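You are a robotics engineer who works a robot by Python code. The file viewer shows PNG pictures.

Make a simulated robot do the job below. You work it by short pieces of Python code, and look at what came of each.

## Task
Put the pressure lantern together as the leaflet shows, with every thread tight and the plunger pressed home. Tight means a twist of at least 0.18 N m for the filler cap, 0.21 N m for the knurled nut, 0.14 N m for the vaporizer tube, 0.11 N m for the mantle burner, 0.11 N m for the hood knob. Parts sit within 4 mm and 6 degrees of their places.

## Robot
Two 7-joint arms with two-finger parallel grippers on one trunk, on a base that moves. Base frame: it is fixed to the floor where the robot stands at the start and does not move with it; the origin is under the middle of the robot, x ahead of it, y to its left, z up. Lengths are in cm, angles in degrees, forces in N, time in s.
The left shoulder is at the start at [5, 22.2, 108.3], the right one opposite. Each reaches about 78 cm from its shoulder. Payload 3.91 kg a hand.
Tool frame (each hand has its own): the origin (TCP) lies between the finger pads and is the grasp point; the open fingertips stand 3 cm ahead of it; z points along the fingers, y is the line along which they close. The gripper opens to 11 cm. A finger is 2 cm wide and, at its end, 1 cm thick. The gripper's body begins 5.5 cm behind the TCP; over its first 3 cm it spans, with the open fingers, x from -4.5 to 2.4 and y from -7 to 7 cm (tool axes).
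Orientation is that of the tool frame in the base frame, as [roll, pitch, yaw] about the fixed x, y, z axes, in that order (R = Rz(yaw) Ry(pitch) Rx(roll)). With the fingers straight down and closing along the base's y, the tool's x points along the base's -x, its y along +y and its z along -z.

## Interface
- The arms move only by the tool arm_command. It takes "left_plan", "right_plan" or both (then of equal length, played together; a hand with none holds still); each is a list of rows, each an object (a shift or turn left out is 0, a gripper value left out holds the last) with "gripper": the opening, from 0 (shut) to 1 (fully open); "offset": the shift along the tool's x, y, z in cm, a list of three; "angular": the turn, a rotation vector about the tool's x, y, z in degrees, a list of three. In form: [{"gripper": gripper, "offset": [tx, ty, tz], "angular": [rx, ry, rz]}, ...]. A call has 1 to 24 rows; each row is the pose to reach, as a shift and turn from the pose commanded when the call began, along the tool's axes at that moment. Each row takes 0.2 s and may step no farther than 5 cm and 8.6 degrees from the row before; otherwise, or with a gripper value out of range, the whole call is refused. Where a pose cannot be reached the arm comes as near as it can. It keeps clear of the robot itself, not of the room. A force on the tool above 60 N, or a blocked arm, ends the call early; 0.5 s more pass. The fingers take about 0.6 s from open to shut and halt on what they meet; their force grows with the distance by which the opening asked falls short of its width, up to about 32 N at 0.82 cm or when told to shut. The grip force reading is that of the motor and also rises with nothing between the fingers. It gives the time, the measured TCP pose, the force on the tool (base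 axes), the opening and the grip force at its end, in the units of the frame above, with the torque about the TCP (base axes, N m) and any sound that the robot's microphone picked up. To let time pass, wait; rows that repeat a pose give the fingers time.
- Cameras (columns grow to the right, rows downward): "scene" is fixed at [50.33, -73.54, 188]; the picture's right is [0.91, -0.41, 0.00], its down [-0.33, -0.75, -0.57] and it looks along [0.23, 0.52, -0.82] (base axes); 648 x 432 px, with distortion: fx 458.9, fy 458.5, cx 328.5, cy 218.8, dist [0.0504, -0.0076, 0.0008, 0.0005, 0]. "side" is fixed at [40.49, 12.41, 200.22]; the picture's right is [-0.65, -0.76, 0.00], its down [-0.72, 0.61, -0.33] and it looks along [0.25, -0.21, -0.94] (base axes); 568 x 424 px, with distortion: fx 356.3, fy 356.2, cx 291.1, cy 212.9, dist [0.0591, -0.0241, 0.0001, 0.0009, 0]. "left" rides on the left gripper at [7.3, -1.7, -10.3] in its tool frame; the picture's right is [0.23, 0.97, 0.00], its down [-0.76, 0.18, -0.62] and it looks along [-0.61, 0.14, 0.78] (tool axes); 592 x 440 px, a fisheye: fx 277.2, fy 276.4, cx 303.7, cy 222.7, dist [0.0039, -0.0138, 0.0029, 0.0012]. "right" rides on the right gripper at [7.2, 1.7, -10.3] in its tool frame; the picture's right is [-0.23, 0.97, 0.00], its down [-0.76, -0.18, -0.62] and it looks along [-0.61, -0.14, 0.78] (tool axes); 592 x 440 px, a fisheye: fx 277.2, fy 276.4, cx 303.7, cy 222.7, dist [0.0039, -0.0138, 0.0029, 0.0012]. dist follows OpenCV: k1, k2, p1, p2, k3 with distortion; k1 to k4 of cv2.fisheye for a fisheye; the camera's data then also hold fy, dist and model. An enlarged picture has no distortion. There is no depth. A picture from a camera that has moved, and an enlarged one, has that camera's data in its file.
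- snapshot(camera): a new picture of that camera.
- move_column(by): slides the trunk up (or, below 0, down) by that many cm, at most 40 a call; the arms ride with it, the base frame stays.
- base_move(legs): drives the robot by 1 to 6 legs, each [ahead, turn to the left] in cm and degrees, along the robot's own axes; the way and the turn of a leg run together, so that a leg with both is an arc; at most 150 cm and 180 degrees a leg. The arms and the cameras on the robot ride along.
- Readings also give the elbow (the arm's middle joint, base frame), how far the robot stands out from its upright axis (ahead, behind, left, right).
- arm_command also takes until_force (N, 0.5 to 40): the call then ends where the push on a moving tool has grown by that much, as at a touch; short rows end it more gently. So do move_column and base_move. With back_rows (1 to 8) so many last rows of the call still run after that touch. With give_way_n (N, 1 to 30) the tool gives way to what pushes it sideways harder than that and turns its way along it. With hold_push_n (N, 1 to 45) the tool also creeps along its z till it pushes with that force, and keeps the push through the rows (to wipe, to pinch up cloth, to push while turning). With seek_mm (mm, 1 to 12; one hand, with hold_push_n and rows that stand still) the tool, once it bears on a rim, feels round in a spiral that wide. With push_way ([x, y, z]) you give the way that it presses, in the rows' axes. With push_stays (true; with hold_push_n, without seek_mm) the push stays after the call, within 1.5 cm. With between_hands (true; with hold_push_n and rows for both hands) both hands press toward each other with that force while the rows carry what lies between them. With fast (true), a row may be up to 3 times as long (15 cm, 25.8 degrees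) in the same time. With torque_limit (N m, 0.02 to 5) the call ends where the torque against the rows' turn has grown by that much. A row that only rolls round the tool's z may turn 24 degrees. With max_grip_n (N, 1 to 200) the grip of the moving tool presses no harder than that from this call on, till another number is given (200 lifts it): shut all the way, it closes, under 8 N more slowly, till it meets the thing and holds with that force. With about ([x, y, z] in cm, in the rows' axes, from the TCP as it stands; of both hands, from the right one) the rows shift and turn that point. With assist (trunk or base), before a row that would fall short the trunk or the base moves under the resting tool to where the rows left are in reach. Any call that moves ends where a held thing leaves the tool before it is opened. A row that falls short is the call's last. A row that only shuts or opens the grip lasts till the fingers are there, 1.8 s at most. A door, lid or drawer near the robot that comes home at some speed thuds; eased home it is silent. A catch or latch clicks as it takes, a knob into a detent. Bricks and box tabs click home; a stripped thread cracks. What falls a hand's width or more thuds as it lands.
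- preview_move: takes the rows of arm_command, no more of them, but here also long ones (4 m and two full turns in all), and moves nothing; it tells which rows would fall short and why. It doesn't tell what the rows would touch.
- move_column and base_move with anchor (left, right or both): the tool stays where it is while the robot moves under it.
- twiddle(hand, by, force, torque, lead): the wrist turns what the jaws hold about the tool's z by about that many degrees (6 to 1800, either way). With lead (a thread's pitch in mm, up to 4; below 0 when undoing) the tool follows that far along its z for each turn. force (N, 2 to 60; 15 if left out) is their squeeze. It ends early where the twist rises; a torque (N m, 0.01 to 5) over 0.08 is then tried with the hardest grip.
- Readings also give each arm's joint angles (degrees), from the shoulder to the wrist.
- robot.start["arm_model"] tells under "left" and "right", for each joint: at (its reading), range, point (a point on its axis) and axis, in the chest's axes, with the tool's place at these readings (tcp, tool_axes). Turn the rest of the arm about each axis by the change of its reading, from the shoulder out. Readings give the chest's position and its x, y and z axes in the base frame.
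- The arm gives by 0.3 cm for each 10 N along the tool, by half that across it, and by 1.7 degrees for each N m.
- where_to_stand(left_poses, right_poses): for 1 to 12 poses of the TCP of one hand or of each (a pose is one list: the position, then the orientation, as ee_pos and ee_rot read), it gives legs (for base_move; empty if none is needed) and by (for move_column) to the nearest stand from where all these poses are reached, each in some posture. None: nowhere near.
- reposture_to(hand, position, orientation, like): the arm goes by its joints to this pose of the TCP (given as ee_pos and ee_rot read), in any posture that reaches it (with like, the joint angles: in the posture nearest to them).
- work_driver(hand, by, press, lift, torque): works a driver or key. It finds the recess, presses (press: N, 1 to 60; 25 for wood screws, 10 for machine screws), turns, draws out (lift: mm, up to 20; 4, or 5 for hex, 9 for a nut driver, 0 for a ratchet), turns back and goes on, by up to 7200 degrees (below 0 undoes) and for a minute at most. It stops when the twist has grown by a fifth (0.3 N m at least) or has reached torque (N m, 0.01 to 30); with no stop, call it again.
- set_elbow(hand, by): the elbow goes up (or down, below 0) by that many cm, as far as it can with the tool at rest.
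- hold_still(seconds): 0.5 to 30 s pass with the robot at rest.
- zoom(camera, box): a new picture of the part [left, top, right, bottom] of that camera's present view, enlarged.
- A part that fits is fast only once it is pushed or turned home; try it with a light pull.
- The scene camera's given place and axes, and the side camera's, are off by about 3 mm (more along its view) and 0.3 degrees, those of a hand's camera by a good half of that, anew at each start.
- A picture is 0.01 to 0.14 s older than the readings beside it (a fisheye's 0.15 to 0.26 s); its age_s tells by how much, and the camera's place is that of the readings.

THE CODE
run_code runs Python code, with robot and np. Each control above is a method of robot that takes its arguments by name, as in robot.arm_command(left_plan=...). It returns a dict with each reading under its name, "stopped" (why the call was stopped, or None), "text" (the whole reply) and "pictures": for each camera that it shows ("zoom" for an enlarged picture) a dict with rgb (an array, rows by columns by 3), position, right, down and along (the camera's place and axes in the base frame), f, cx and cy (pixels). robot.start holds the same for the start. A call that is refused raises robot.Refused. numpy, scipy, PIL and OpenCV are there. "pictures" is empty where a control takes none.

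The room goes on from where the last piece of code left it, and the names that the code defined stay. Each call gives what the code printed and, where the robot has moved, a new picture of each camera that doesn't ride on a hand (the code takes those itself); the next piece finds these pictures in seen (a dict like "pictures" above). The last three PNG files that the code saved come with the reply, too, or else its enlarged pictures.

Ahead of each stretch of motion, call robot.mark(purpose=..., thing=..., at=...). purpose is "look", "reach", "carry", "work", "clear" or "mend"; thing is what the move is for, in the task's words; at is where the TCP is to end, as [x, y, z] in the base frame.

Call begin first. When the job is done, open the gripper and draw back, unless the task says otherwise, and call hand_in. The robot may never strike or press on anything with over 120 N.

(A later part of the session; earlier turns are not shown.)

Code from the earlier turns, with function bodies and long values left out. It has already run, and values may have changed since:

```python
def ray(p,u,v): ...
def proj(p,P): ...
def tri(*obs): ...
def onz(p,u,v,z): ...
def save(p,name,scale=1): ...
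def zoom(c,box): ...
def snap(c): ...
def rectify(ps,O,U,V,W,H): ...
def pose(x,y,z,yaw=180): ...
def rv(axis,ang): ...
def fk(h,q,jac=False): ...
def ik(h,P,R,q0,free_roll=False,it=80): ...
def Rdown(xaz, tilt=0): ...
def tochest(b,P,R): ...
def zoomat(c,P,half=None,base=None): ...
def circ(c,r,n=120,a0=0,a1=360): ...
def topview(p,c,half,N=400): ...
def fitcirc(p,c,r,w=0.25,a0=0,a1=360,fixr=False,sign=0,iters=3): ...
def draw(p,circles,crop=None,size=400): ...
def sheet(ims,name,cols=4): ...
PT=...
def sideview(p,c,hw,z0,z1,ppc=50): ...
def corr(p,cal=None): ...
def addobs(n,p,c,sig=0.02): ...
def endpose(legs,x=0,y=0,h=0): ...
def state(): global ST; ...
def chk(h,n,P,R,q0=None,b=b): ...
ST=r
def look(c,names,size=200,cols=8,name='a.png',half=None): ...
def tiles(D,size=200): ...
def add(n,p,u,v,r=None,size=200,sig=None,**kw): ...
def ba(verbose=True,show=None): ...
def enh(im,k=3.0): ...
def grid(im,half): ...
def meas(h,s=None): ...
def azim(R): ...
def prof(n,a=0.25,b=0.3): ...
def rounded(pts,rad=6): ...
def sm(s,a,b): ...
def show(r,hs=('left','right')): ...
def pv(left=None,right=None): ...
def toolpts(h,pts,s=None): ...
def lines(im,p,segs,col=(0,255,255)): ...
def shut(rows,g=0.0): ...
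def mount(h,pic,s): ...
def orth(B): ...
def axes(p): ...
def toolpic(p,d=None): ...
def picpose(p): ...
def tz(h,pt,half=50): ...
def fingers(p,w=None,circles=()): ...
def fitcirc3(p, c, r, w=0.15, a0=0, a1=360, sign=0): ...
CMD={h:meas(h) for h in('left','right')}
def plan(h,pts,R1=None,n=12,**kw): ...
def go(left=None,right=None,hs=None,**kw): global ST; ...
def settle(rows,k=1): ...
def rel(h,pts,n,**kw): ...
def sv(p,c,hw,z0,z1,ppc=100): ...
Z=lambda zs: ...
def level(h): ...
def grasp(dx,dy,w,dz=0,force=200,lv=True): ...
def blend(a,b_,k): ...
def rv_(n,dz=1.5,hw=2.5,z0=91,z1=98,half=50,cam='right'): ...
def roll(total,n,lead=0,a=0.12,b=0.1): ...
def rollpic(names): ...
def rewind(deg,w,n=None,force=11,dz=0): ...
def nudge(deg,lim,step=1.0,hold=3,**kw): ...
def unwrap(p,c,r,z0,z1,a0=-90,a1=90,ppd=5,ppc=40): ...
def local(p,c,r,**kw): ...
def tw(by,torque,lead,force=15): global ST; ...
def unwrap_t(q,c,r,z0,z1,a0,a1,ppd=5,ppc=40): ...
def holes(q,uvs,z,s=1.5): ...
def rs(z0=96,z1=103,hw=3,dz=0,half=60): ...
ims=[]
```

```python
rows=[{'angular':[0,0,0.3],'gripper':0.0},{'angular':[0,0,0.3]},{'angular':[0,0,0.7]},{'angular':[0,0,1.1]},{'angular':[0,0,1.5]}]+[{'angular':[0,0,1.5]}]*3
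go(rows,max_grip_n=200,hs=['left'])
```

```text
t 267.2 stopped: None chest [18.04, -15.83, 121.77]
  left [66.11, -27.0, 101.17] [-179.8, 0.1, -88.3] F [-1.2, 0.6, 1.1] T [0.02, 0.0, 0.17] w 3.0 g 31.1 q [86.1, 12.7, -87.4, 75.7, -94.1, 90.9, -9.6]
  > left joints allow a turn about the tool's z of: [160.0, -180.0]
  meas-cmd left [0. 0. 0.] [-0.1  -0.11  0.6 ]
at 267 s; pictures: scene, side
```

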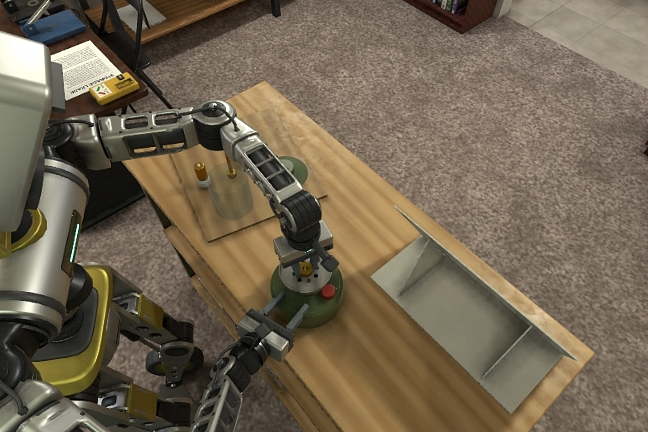

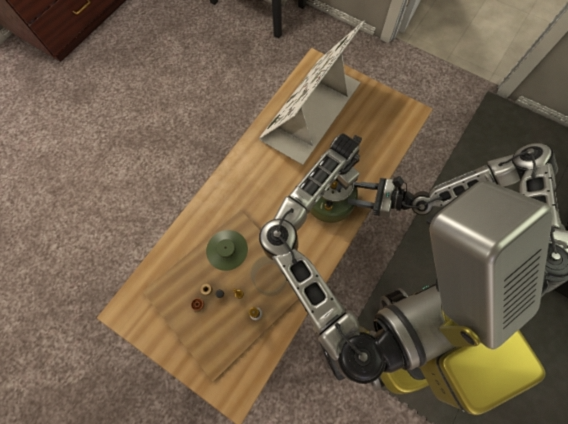

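```python
def nudge(deg,step=0.5,hold=3):
    n=max(1,int(np.ceil(deg/step)))
    rows=[{'angular':[0,0,deg*(i+1)/n]} for i in range(n)];rows+=[rows[-1]]*hold
    return go(rows,hs=['left'])
nudge(1.5)
```

```text
t 268.5 stopped: None chest [18.05, -15.83, 121.77]
  left [66.12, -27.0, 101.17] [-179.9, 0.1, -89.9] F [-1.9, 0.7, 0.3] T [0.0, 0.03, 0.14] w 3.0 g 30.6 q [86.2, 12.7, -87.5, 75.7, -94.1, 90.8, -11.1]
  > left joints allow a turn about the tool's z of: [160.0, -180.0]
  meas-cmd left [0.01 0.   0.  ] [-0.1   0.    0.44]
at 269 s; pictures: scene, side
```

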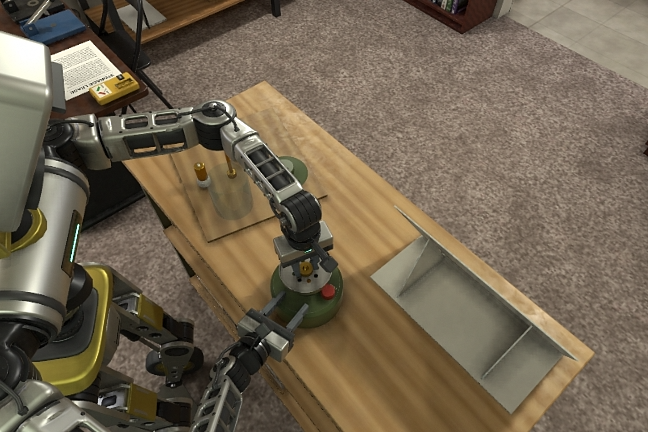

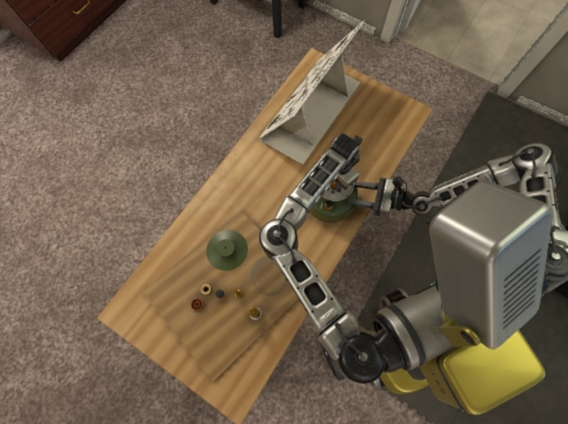

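```python
nudge(10,step=1.5)
save(rs(),'b.png')
```

```text
t 270.6 stopped: None chest [18.05, -15.83, 121.77]
  left [66.12, -27.04, 101.16] [-180.0, 0.1, -99.6] F [-1.9, 1.4, -0.8] T [-0.01, 0.06, 0.38] w 3.0 g 31.0 q [86.3, 12.7, -87.6, 75.6, -93.9, 90.7, -20.8]
  > left joints allow a turn about the tool's z of: [150.0, -190.0]
  meas-cmd left [ 0.01 -0.04 -0.01] [-0.09  0.08  0.7 ]
at 271 s; pictures: scene, side, b.png
```

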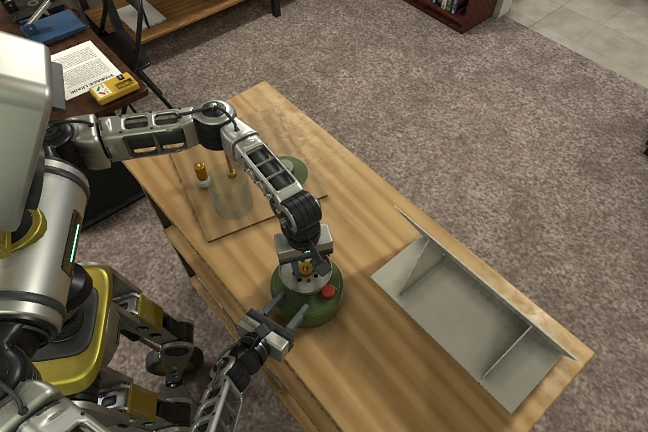

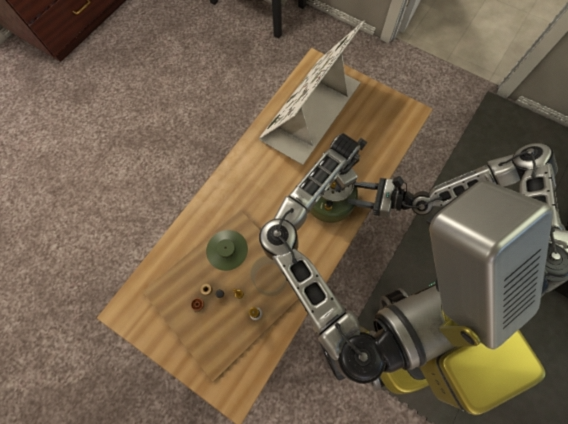

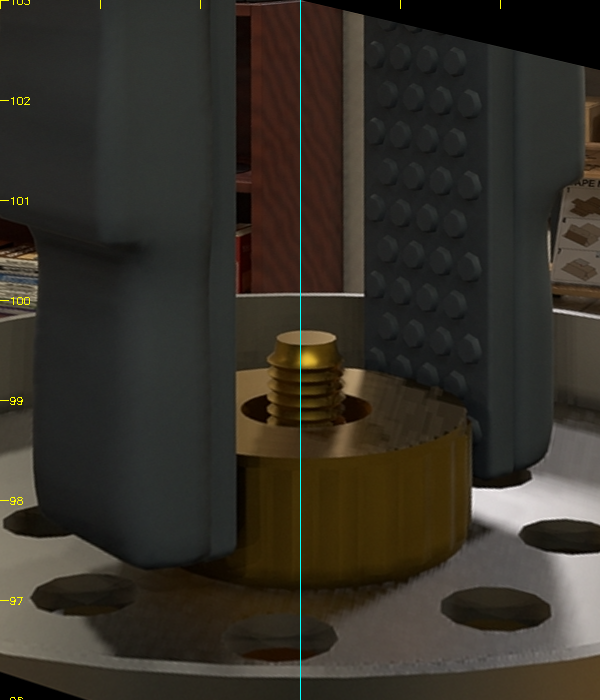

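```python
CMD['left']=(meas('left')[0],Rdown(-100.2));P0=CMD['left'][0]
robot.mark(purpose='clear',thing='knurled nut',at=(P0+[0,0,4]).tolist())
go([{'gripper':4.1/11}],hs=['left'])
g=PT['vap'];print(g);tgt=np.array([g[0],g[1],92.6])
robot.mark(purpose='reach',thing='vaporizer tube',at=tgt.tolist())
rows=plan('left',[P0+[0,0,5],(g[0],g[1],105.5),tgt],Rdown(75),23,turn=175,rspan=(0.05,0.75),grip=2.8,gspan=(0.2,0.6),rad=3.5)
for P,R in plan.poses: print(P.round(1),end='')
pv(rows)
go(settle(rows),hs=['left'],fast=True)
p=tz('left',[0,0,2.5],65);q=toolpic(p)
save(fingers(p),'a.png',1.5)
ps=zoomat('scene',g-[0,0,5]);save(ps,'b.png',1.3)
```

```text
t 271.4 stopped: None chest [18.06, -15.84, 121.77]
  left [66.05, -27.27, 101.16] [-179.9, 0.2, -100.0] F [-1.2, -0.6, -0.1] T [0.01, 0.02, 0.03] w 4.13 g 0.2 q [86.3, 12.6, -87.6, 75.6, -94.0, 90.7, -21.3]
  > left joints allow a turn about the tool's z of: [150.0, -190.0]
  meas-cmd left [-0.07 -0.23  0.  ] [ 0.18 -0.13  0.2 ]
[60.74487889 16.28925074 96.45131677]
left len 58.9 maxstep 3.23 cm 16.5 deg
[ 66.1 -27.1 101.6][ 66.1 -27.1 102.8][ 66.1 -26.6 104.7][ 65.8 -24.5 106. ][ 65.4 -21.6 106.1][ 65.  -18.4 106. ][ 64.6 -15.2 106. ][ 64.3 -12.  105.9][ 63.9  -8.8 105.9][ 63.5  -5.6 105.8][ 63.1  -2.4 105.8][ 62.7   0.9 105.7][ 62.3   4.1 105.7][ 61.9   7.3 105.6][ 61.5  10.5 105.6][ 61.1  13.7 105.5][ 60.8  16.  103.6][ 60.7  16.3 100.6][60.7 16.3 97.9][60.7 16.3 95.7][60.7 16.3 94. ][60.7 16.3 93. ][60.7 16.3 92.6]every row is in reach
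t 276.7 stopped: None chest [18.13, -15.72, 121.78]
  left [60.8, 16.41, 92.73] [179.8, 0.2, 75.0] F [-1.2, 0.3, -0.2] T [0.0, -0.04, 0.0] w 2.83 g 0.1 q [70.8, 90.3, -91.4, 113.4, -98.3, 71.0, 115.4]
  > left joints allow a turn about the tool's z of: [280.0, -50.0]
  meas-cmd left [0.05 0.12 0.13] [-0.25 -0.14  0.  ]
at 277 s; pictures: scene, side, a.png, b.png
```

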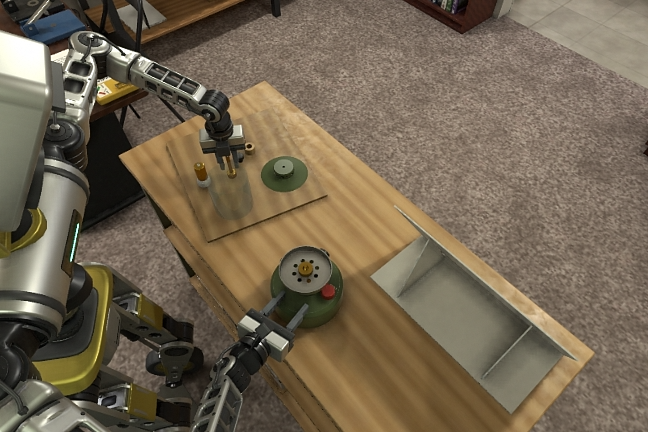

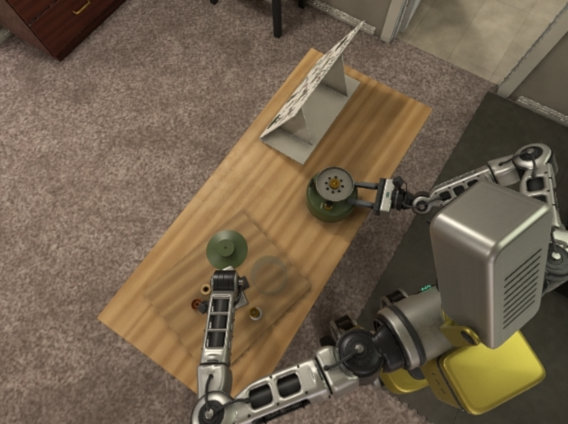

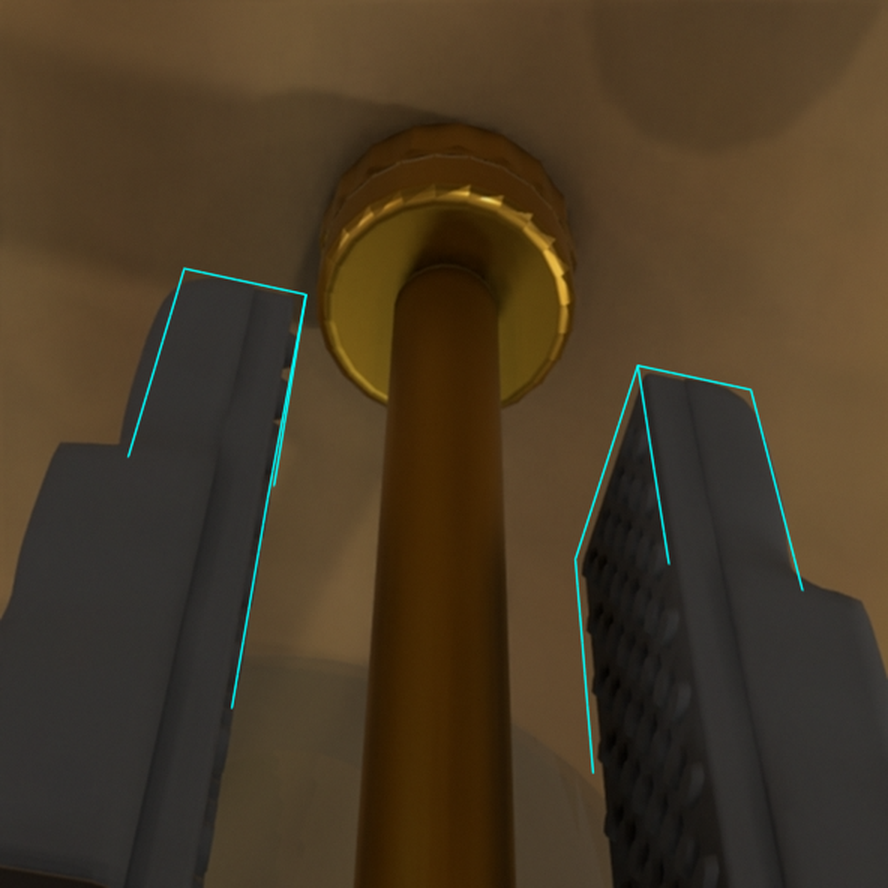

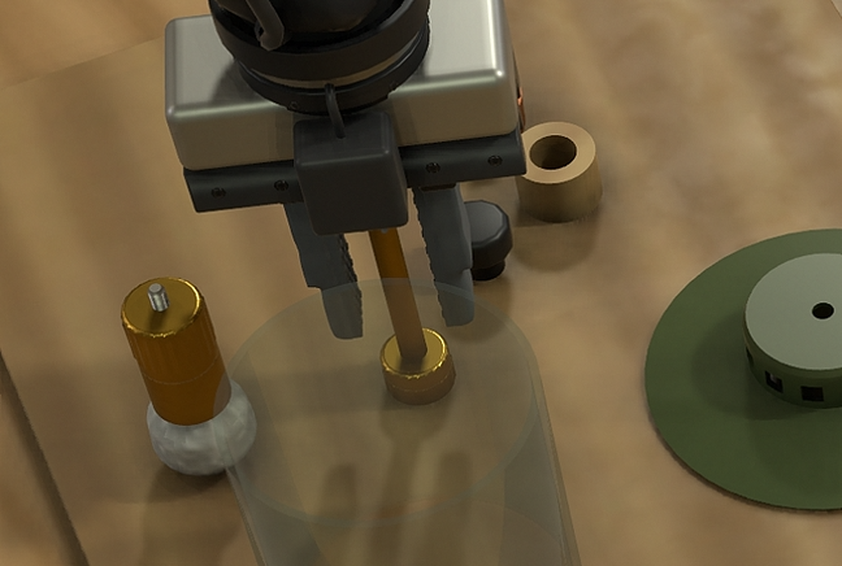

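```python
c,r_,e=fitcirc(q,onz(q,446/1.5,311/1.5,5.2),1.12,w=0.06,a0=-125,a1=135,sign=1);print(c,r_,e)
cs=corr(ps);c3,r3,e=fitcirc(cs,onz(cs,415/1.3,354/1.3,87.45),1.13,w=0.1);print(c3,r3,e, PT['vap'])
P,R=meas('left');P2,_=picpose(p);print(P,P2,CMD['left'][0]);Pm=(P+P2+CMD['left'][0])/3;print('world->tool',R.T@(c3-Pm),R.T@(PT['vap']-Pm))
# finger corners seen by the scene camera
im=np.ascontiguousarray(ps['rgb']).copy();w=2.83/2
for sgn in(1,-1):
    cc=Pm+np.array([[-1,sgn*w,0],[-1,sgn*w,3],[-1,sgn*(w+1),3],[1,sgn*w,3]])@R.T
    lines(im,cs,[(cc[0],cc[1]),(cc[1],cc[2]),(cc[1],cc[3])])
save(im[170:330,220:400],'b.png',5)
save(fingers(p,None,[(c,r_)]),'a.png',1.2)
```

```text
[ 0.00858344 -0.09472007  5.2       ] 1.1620839274658055 0.010296655503470427
[60.73403477 16.25035954 87.45      ] 1.1488827119306892 0.021921226556884582 [60.74487889 16.28925074 96.45131677]
[60.8  16.41 92.73] [60.79764007 16.32667968 92.80024601] [60.76432264 16.331687   92.64572361]
world->tool [-0.09753535 -0.04251252  5.27557955] [-0.08858338 -0.01068293 -3.72576704]
at 277 s; pictures: b.png, a.png
```

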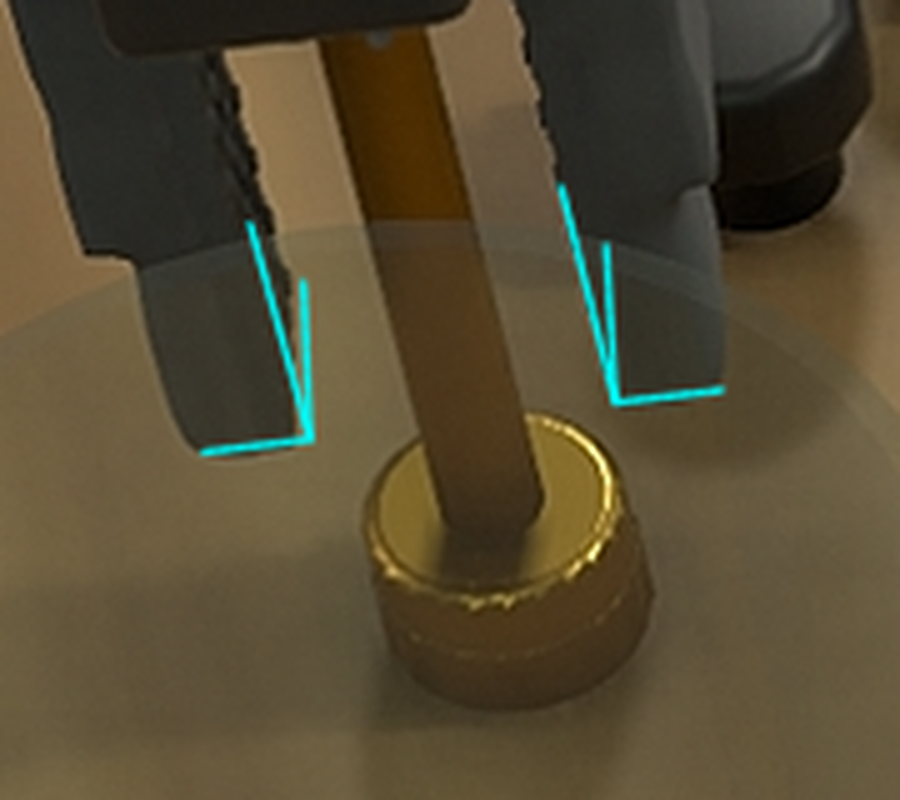

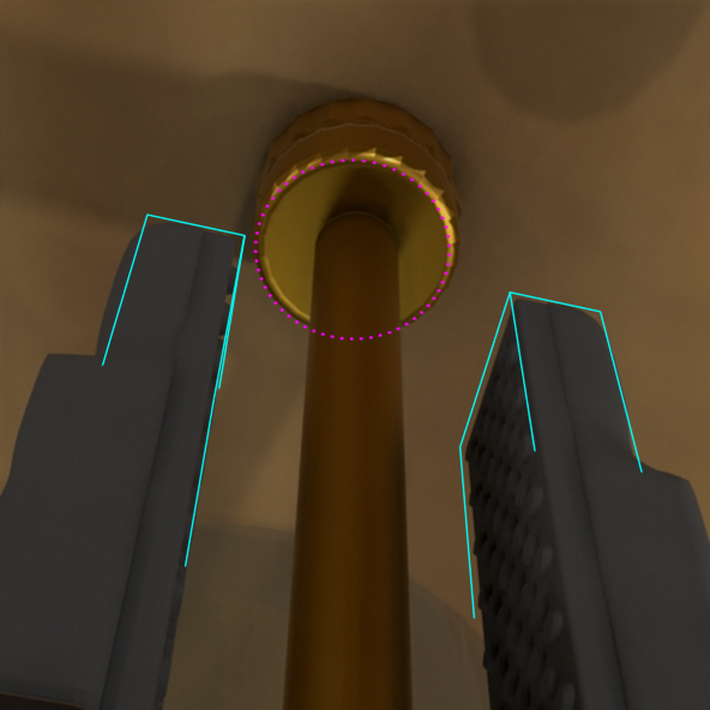

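```python
grasp(-0.02,-0.06,1.7,force=30,lv=False)
F=PT['stud'];P0=CMD['left'][0];R1=Rdown(80);tgt=np.array([F[0],F[1],106.9])
robot.mark(purpose='carry',thing='vaporizer tube',at=[float(F[0]),float(F[1]),106.0])
rows=plan('left',[P0+[0,0,15],(F[0],F[1],109),tgt],R1,23,turn=5,rad=3.5)
for P,R in plan.poses: print(P.round(1),end='')
go(settle(rows))
p=tz('left',[0,0,6],60);q=toolpic(p)
save(fingers(p),'a.png',1.5)
pb=zoomat('right',PT['stud'],half=60);ps=zoomat('scene',PT['stud'])
sheet([sv(corr(pb),PT['stud'],3,96,103),sv(corr(ps),PT['stud'],3,95,102)],'b.png',2)
```

```text
t 278.5 stopped: None chest [18.13, -15.72, 121.78]
  left [60.63, 16.28, 92.64] [180.0, -0.1, 75.1] F [0.9, 0.6, 1.9] T [0.07, -0.08, 0.0] w 0.93 g 32.3 q [70.8, 90.3, -91.3, 113.6, -98.6, 71.2, 115.7]
  > left joints allow a turn about the tool's z of: [280.0, -50.0]
  meas-cmd left [-0.07 -0.05 -0.01] [ 0.12 -0.01  0.1 ]
left len 58.8 maxstep 3.23 cm 0.3 deg
[60.7 16.3 93.1][60.7 16.3 94.3][60.7 16.3 96.3][60.7 16.3 98.8][ 60.7  16.3 101.8][ 60.7  16.2 105. ][ 60.9  14.4 107.5][ 61.3  11.3 107.8][ 61.7   8.1 107.9][ 62.1   4.9 108. ][ 62.5   1.7 108.1][ 62.9  -1.5 108.2][ 63.3  -4.8 108.3][ 63.7  -8.  108.4][ 64.1 -11.2 108.5][ 64.5 -14.4 108.6][ 64.8 -17.5 108.7][ 65.2 -20.5 108.8][ 65.5 -23.2 108.9][ 65.8 -25.4 108.8][ 66.  -26.9 108.2][ 66.  -27.2 107.3][ 66.  -27.2 106.9]t 283.4 stopped: None chest [18.02, -15.7, 121.78]
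  left [65.74, -27.4, 106.76] [179.8, -0.1, 79.9] F [0.6, 0.5, -1.4] T [-0.01, -0.01, 0.01] w 0.93 g 32.1 q [91.3, 12.2, -84.6, 75.6, -90.4, 95.9, 159.2]
  right [59.53, -32.52, 94.13] [179.8, -75.9, 34.3] F [-0.1, -0.1, 10.9] T [0.27, -0.13, 0.0] w 5.01 g 0.0 q [76.5, 43.8, -123.1, 111.8, -57.6, -33.5, -48.9]
  > left joints allow a turn about the tool's z of: [330.0, -10.0]
  meas-cmd left [-0.3  -0.18 -0.14] [ 0.06 -0.21 -0.1 ]
at 283 s; pictures: scene, side, a.png, b.png
```

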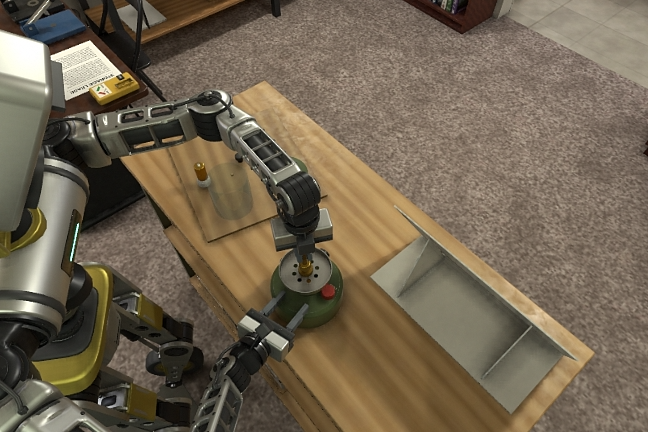

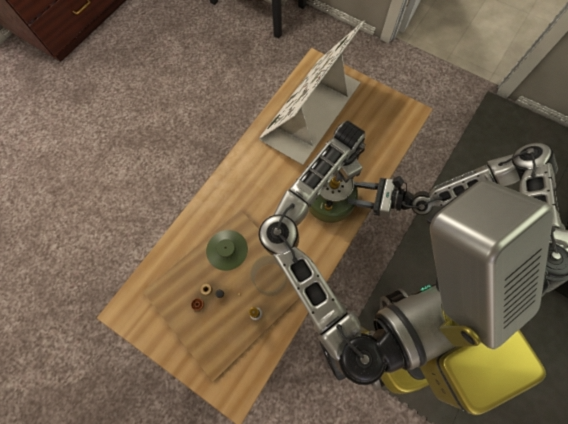

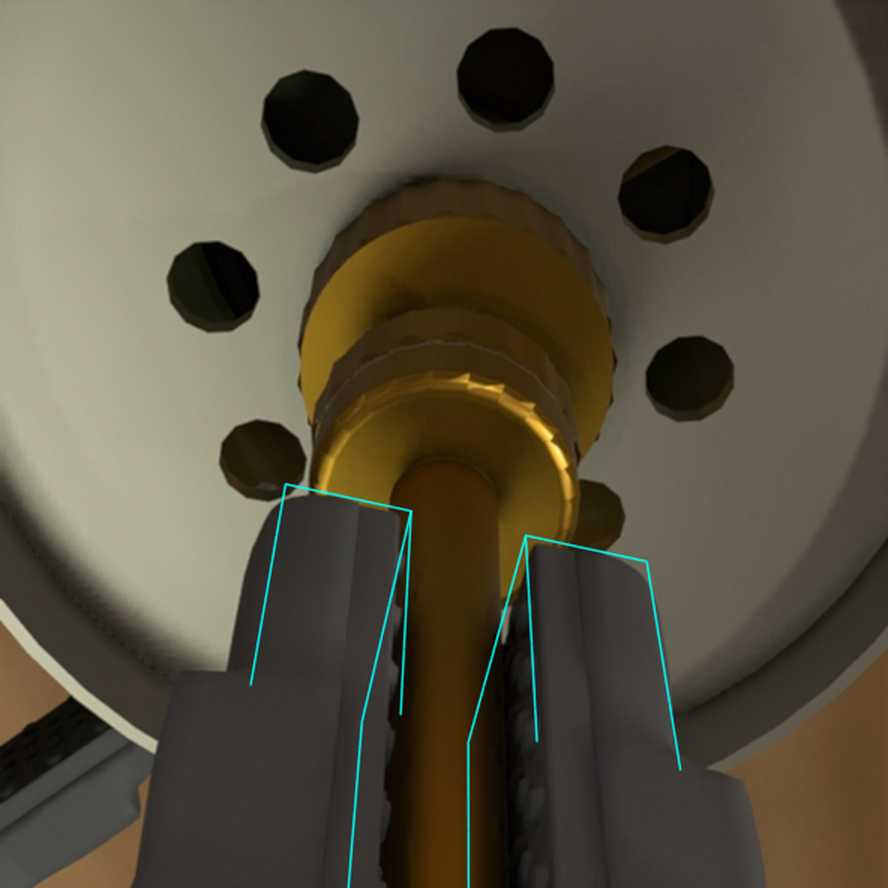

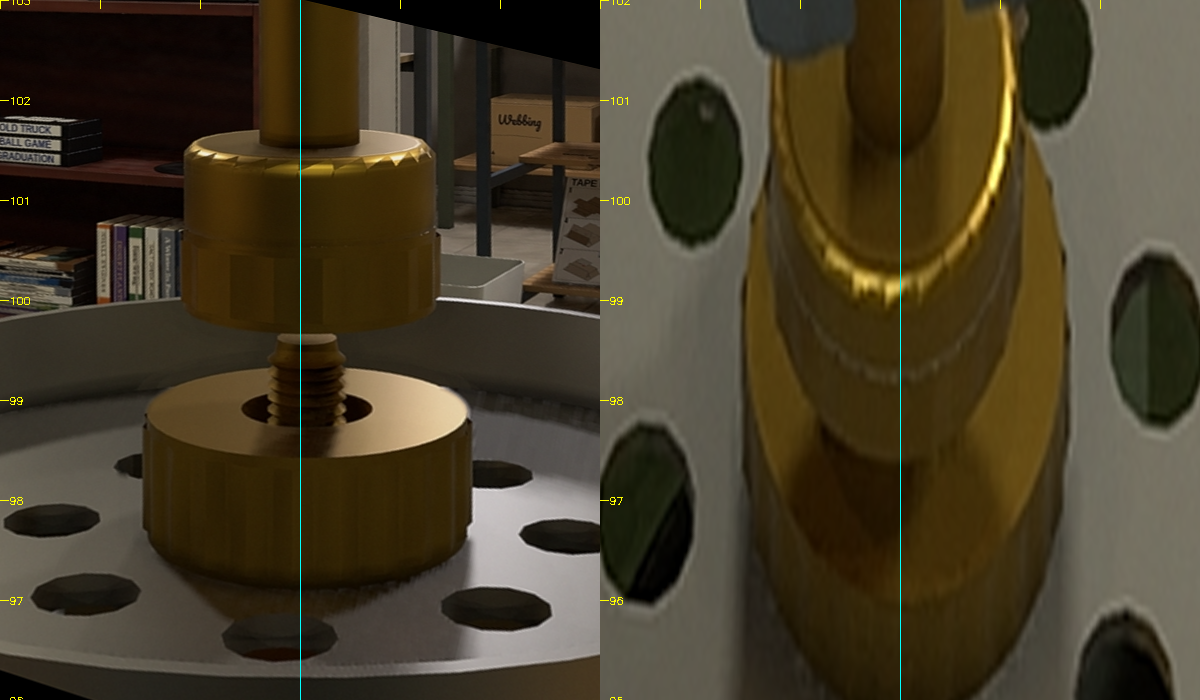

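```python
zv=5.2;dzn=101.55-98.92
c,r_,e=fitcirc(q,onz(q,445/1.5,500/1.5,zv),1.13,w=0.05,a0=-80,a1=100,sign=1,fixr=True);print('vap',c,r_,e)
c1,r1,e=fitcirc(q,onz(q,445/1.5,500/1.5,zv),0.48,w=0.06,a0=-60,a1=80,fixr=True);print('tube foot',c1,r1,e)
c2,r2,e=fitcirc(q,onz(q,457/1.5,362/1.5,zv+dzn),1.6,w=0.08,a0=-85,a1=110);print('nut',c2,r2,e)
print(holes(q,[(310,121),(506,79),(666,194),(690,379),(213,286)],zv+dzn+1.22))
print('world',R1@(c2-c1))
save(fingers(p,None,[(c,r_),(c1,r1),(c2,r2)]),'a.png',1.5)
save(zoomat('scene',[60.7,16.3,86]),'b.png',1.3)
```

```text
vap [ 0.03127718 -0.02666061  5.2       ] 1.13 0.00566745784972523
tube foot [ 0.10359702 -0.03062821  5.2       ] 0.48 0.013173968711516642
nut [ 0.59682117 -0.0134483   7.83      ] 1.5596913338965337 0.011590069085355467
(array([0.203, 0.047, 2.598]), np.float64(0.003))
world [ 0.10256639  0.4827477  -2.63      ]
at 283 s; pictures: a.png, b.png
```

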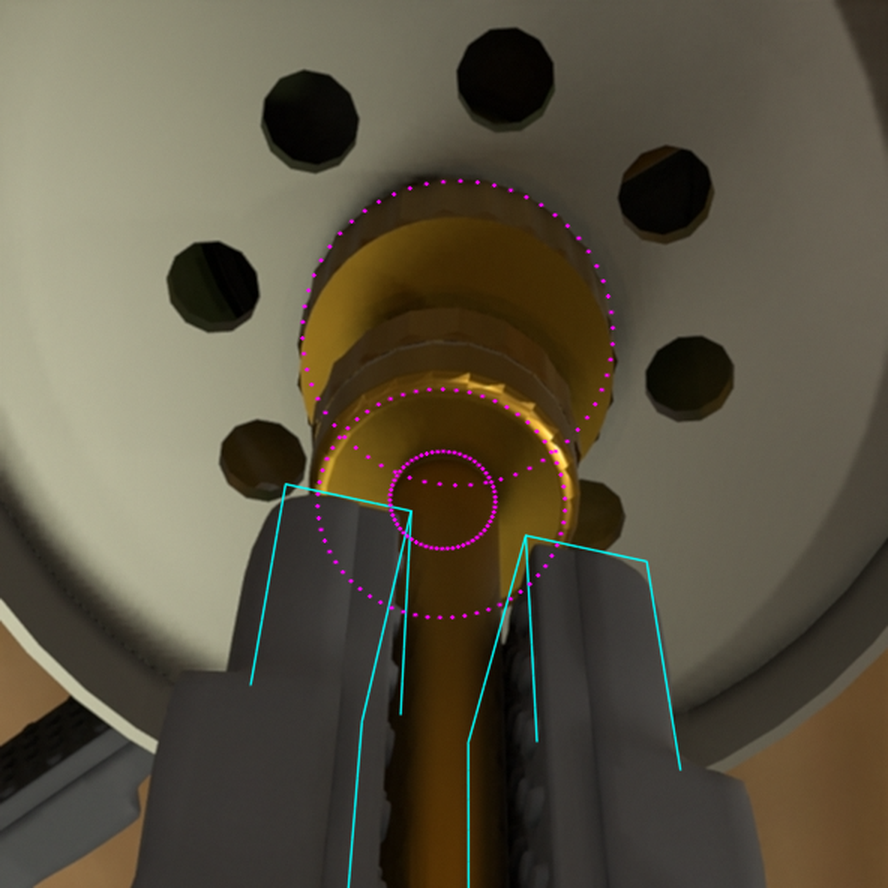

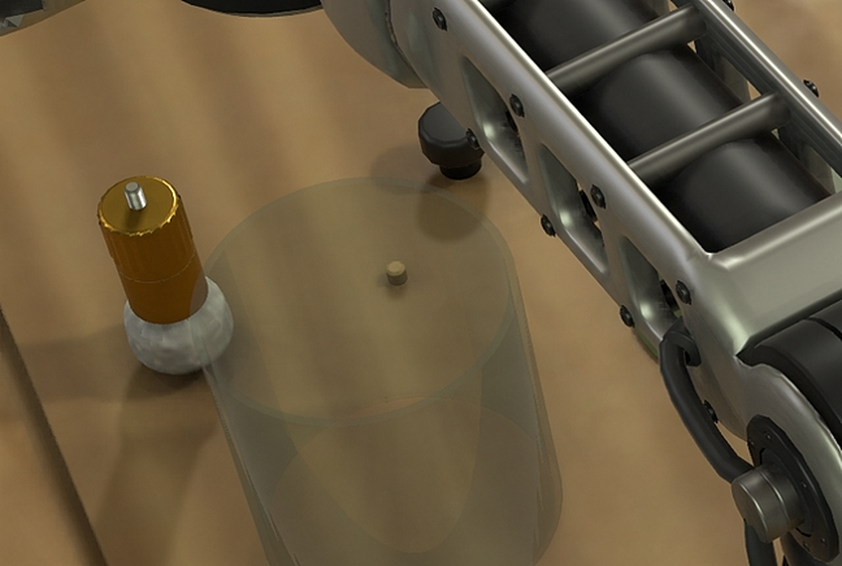

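```python
P,R=CMD['left'];d=np.array([0.12,0.175,0])
o=R.T@d
rows=[{'offset':(o*0.6).tolist()},{'offset':(o+[0,0,0.05]).tolist()}]+[{'offset':(o+[0,0,z]).tolist()} for z in np.arange(0.15,1.06,0.13)]
go(rows,until_force=2.5,hs=['left'])
save(rs(),'b.png')
```

```text
t 285.2 stopped: stopped in row 7 (left hand): the force on the tool changed by as much as was asked; the commanded pose now lies on the row's line, as far along as the tool got chest [18.04, -15.71, 121.78]
  left [65.98, -27.18, 106.49] [179.9, -0.1, 79.9] F [1.8, -1.1, -0.9] T [0.0, 0.05, -0.01] w 0.94 g 32.4 q [90.9, 12.5, -84.7, 75.5, -90.6, 95.6, 158.8]
  > left joints allow a turn about the tool's z of: [330.0, -10.0]
  > stopped in row 7 (left hand): the force on the tool changed by as much as was asked; the commanded pose now lies on the row's line, as far along as the tool got
at 285 s; pictures: scene, side, b.png
```

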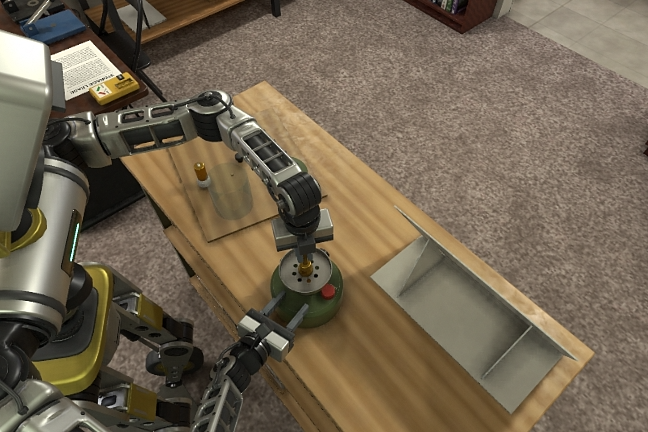

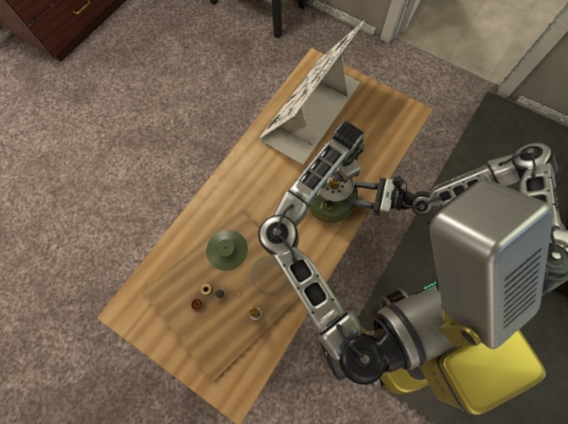

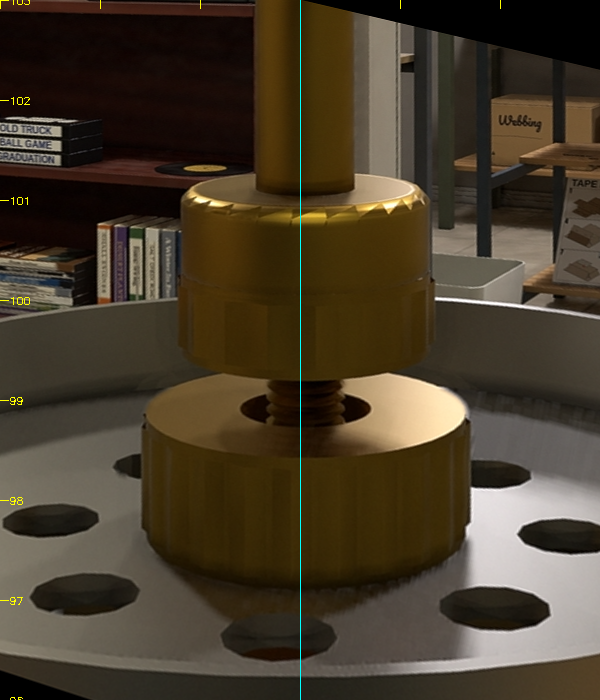

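```python
robot.mark(purpose='work',thing='vaporizer tube',at=[66.04,-27.2,105.9])
go(roll(318,18),hold_push_n=3,torque_limit=0.13,hs=['left'])
save(rs(),'b.png')
```

```text
t 289.3 stopped: None chest [18.02, -15.71, 121.79]
  left [66.2, -27.07, 106.29] [180.0, 0.0, 121.6] F [2.5, -1.4, 1.5] T [-0.01, 0.01, 0.06] w 0.94 g 32.3 q [91.1, 12.5, -85.2, 75.3, -90.2, 95.2, -159.6]
  > left joints allow a turn about the tool's z of: [10.0, -330.0]
at 289 s; pictures: scene, side, b.png
```

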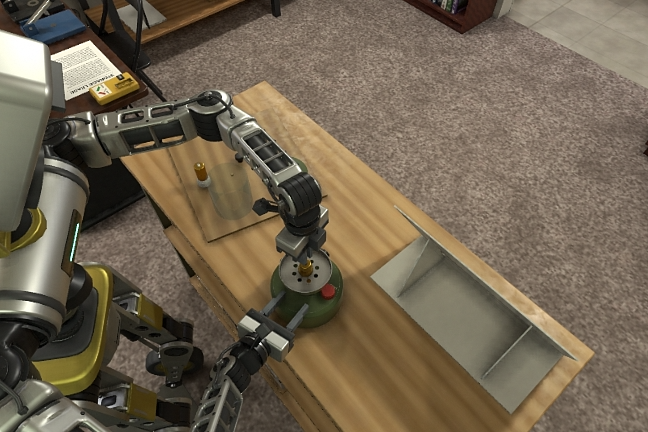

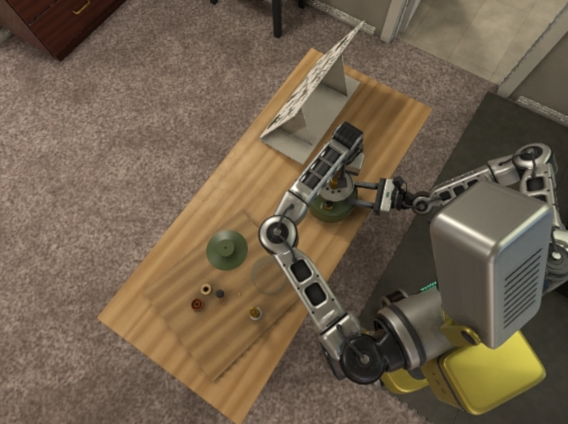

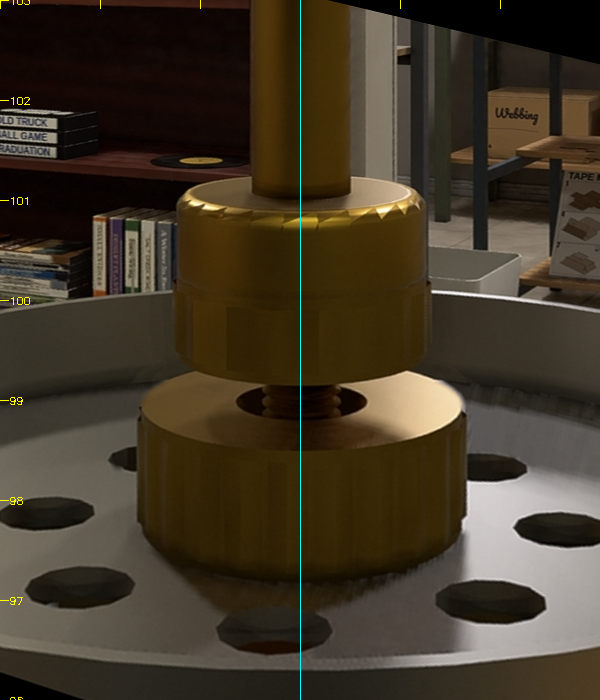

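```python
ims=[]
for i in range(2):
    rewind(320,1.0,n=16,force=20,dz=-0.08)
    go(roll(320,17),hold_push_n=2.5,torque_limit=0.12,hs=['left'])
    ims.append(rs())
    if ST['stopped']: break
sheet(ims,'b.png',2)
```

```text
t 294.1 stopped: None chest [18.04, -15.71, 121.78]
  left [66.17, -27.07, 106.26] [180.0, -0.2, 82.2] F [1.0, -0.4, 0.0] T [0.0, 0.02, 0.02] w 0.98 g 20.6 q [90.5, 12.4, -84.4, 75.5, -91.1, 95.8, 161.1]
  > left joints allow a turn about the tool's z of: [330.0, -10.0]
  meas-cmd left [-0.03  0.   -0.11] [ 0.2  -0.03  0.6 ]
t 297.9 stopped: None chest [18.02, -15.71, 121.79]
  left [66.18, -27.24, 106.16] [-179.9, 0.0, 122.0] F [1.4, -2.0, 1.2] T [-0.03, 0.06, 0.01] w 0.98 g 20.3 q [90.9, 12.6, -85.3, 75.4, -90.3, 95.1, -159.3]
  > left joints allow a turn about the tool's z of: [10.0, -330.0]
t 302.7 stopped: None chest [18.03, -15.7, 121.78]
  left [66.17, -27.2, 106.11] [-180.0, -0.1, 82.2] F [0.8, -0.6, 0.3] T [-0.05, -0.05, 0.02] w 0.98 g 20.1 q [90.1, 12.6, -84.1, 75.5, -91.3, 95.8, 160.9]
  > left joints allow a turn about the tool's z of: [330.0, -10.0]
  meas-cmd left [-0.01  0.04 -0.13] [ 0.15 -0.1   0.2 ]
t 306.5 stopped: None chest [17.99, -15.69, 121.78]
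  left [66.1, -27.16, 106.01] [179.9, -0.1, 122.0] F [0.2, 1.1, 2.3] T [-0.02, 0.02, 0.01] w 0.97 g 20.1 q [90.8, 12.6, -85.4, 75.4, -90.4, 94.9, -159.4]
  > left joints allow a turn about the tool's z of: [10.0, -330.0]
at 307 s; pictures: scene, side, b.png
```

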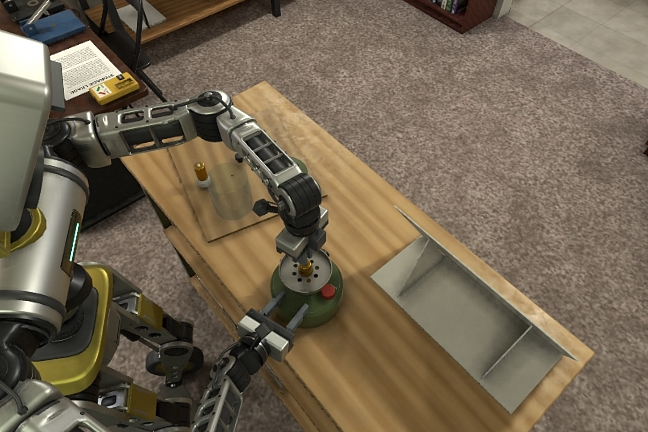

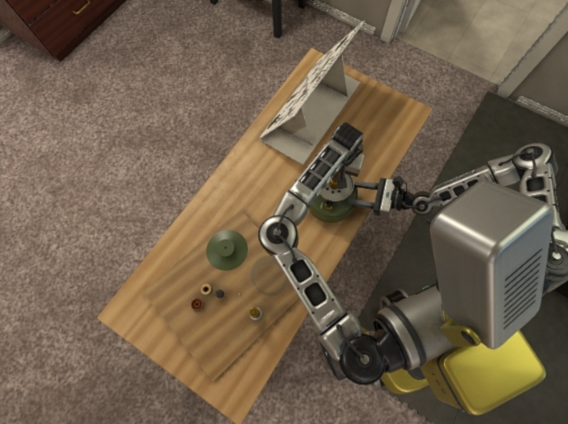

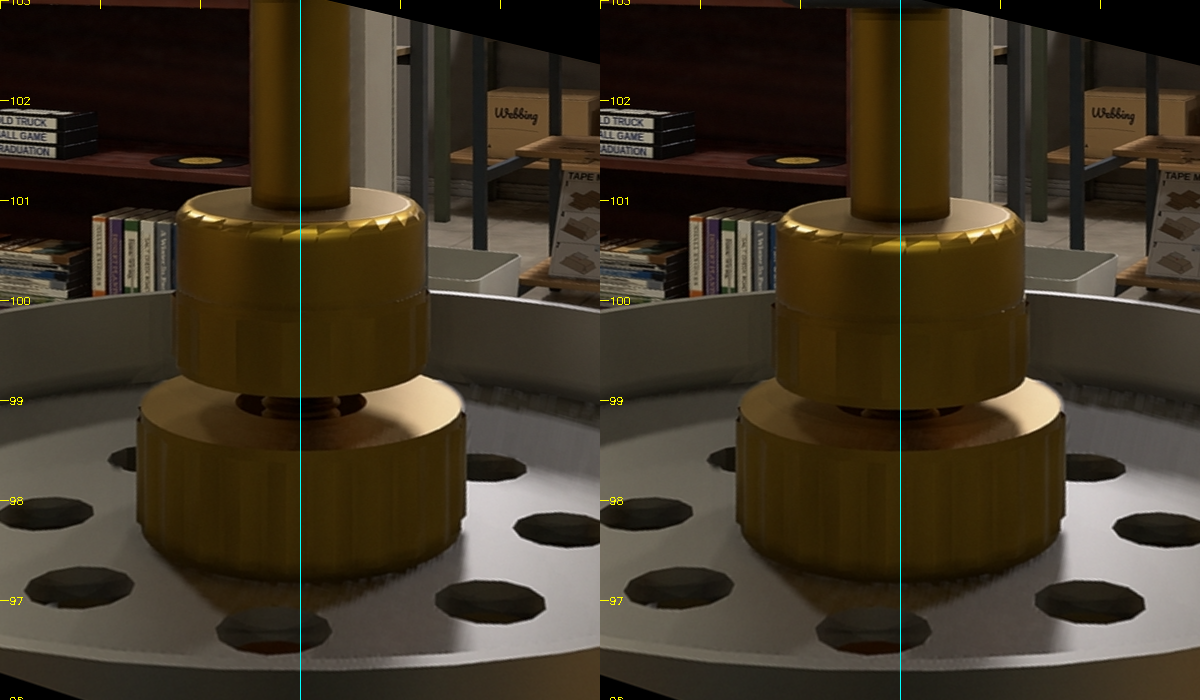

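```python
ims=[]
for i in range(2):
    rewind(320,1.0,n=16,force=20,dz=-0.08)
    go(roll(320,20 if i==0 else 24),hold_push_n=2.5,torque_limit=0.10,hs=['left'])
    ims.append(rs())
    if ST['stopped']: break
sheet(ims,'b.png',2)
```

```text
t 311.3 stopped: None chest [18.03, -15.71, 121.78]
  left [66.1, -27.15, 105.97] [179.8, -0.1, 82.3] F [0.5, 0.1, 0.2] T [-0.03, -0.03, -0.02] w 0.98 g 19.5 q [89.8, 12.6, -84.0, 75.7, -91.7, 95.8, 161.1]
  > left joints allow a turn about the tool's z of: [330.0, -10.0]
  meas-cmd left [ 0.    0.01 -0.12] [-0.07 -0.18  0.3 ]
t 315.7 stopped: None chest [17.99, -15.69, 121.78]
  left [66.04, -27.22, 105.8] [-180.0, 0.0, 121.8] F [-1.1, 0.1, 2.1] T [-0.01, 0.03, 0.04] w 0.97 g 19.9 q [90.6, 12.6, -85.5, 75.4, -90.5, 94.8, -159.5]
  > left joints allow a turn about the tool's z of: [10.0, -330.0]
t 320.5 stopped: None chest [18.02, -15.71, 121.79]
  left [66.05, -27.21, 105.79] [-179.9, -0.1, 82.2] F [1.9, -0.6, 1.8] T [-0.02, -0.02, -0.04] w 0.97 g 20.0 q [89.5, 12.6, -83.8, 75.7, -92.0, 95.9, 160.9]
  > left joints allow a turn about the tool's z of: [330.0, -10.0]
  meas-cmd left [ 0.01  0.01 -0.09] [0.11 0.09 0.4 ]
t 323.7 stopped: stopped in row 13 (left hand): the torque grew by the amount asked; the commanded pose is now the measured one chest [18.04, -15.7, 121.78]
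  left [66.06, -27.13, 105.77] [180.0, -0.2, -76.1] F [1.8, -1.0, 0.7] T [-0.02, 0.02, -0.09] w 0.98 g 20.1 q [90.2, 13.0, -84.9, 76.1, -91.1, 94.9, 3.0]
  > left joints allow a turn about the tool's z of: [170.0, -170.0]
  > stopped in row 13 (left hand): the torque grew by the amount asked; the commanded pose is now the measured one
at 324 s; pictures: scene, side, b.png
```

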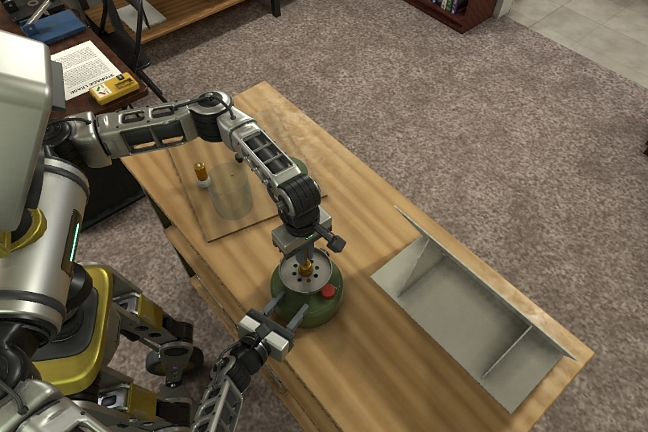

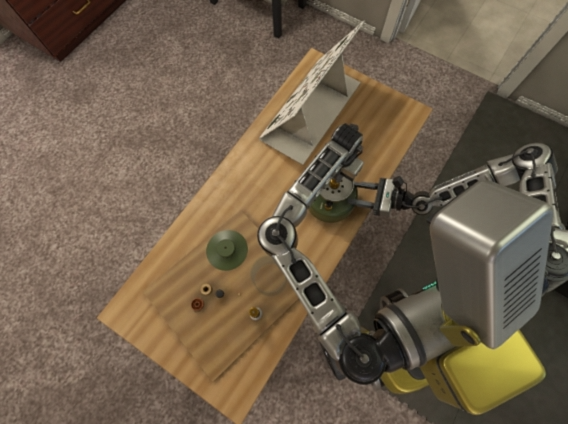

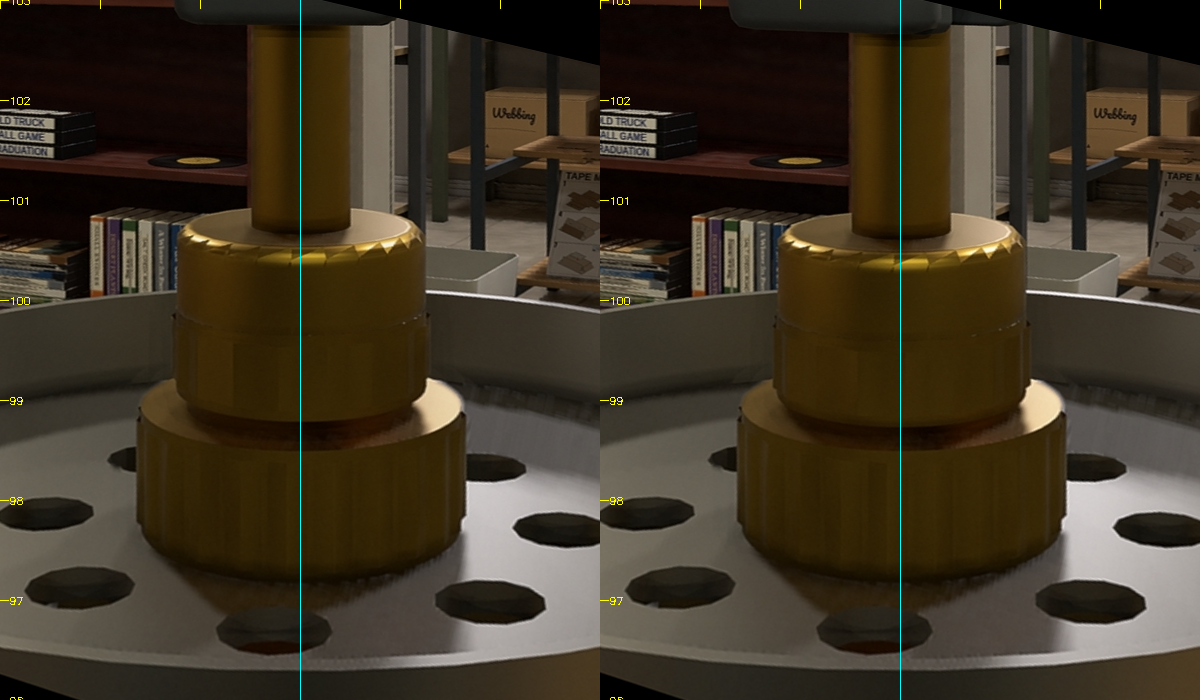

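```python
rows=[{'angular':[0,0,0.4],'gripper':0.0}]+[{'angular':[0,0,a]} for a in(0.5,2,3.5,5,6,6,6,6)]
go(rows,max_grip_n=200,hs=['left'])
```

```text
t 325.6 stopped: None chest [18.04, -15.71, 121.79]
  left [66.07, -27.13, 105.77] [179.9, -0.2, -81.2] F [1.0, -0.1, -0.1] T [0.02, 0.01, 0.1] w 0.94 g 32.2 q [90.2, 13.0, -84.9, 76.1, -91.1, 94.9, -2.3]
  > left joints allow a turn about the tool's z of: [170.0, -170.0]
  meas-cmd left [0.01 0.   0.  ] [-0.02  0.12  0.9 ]
at 326 s; pictures: scene, side
```

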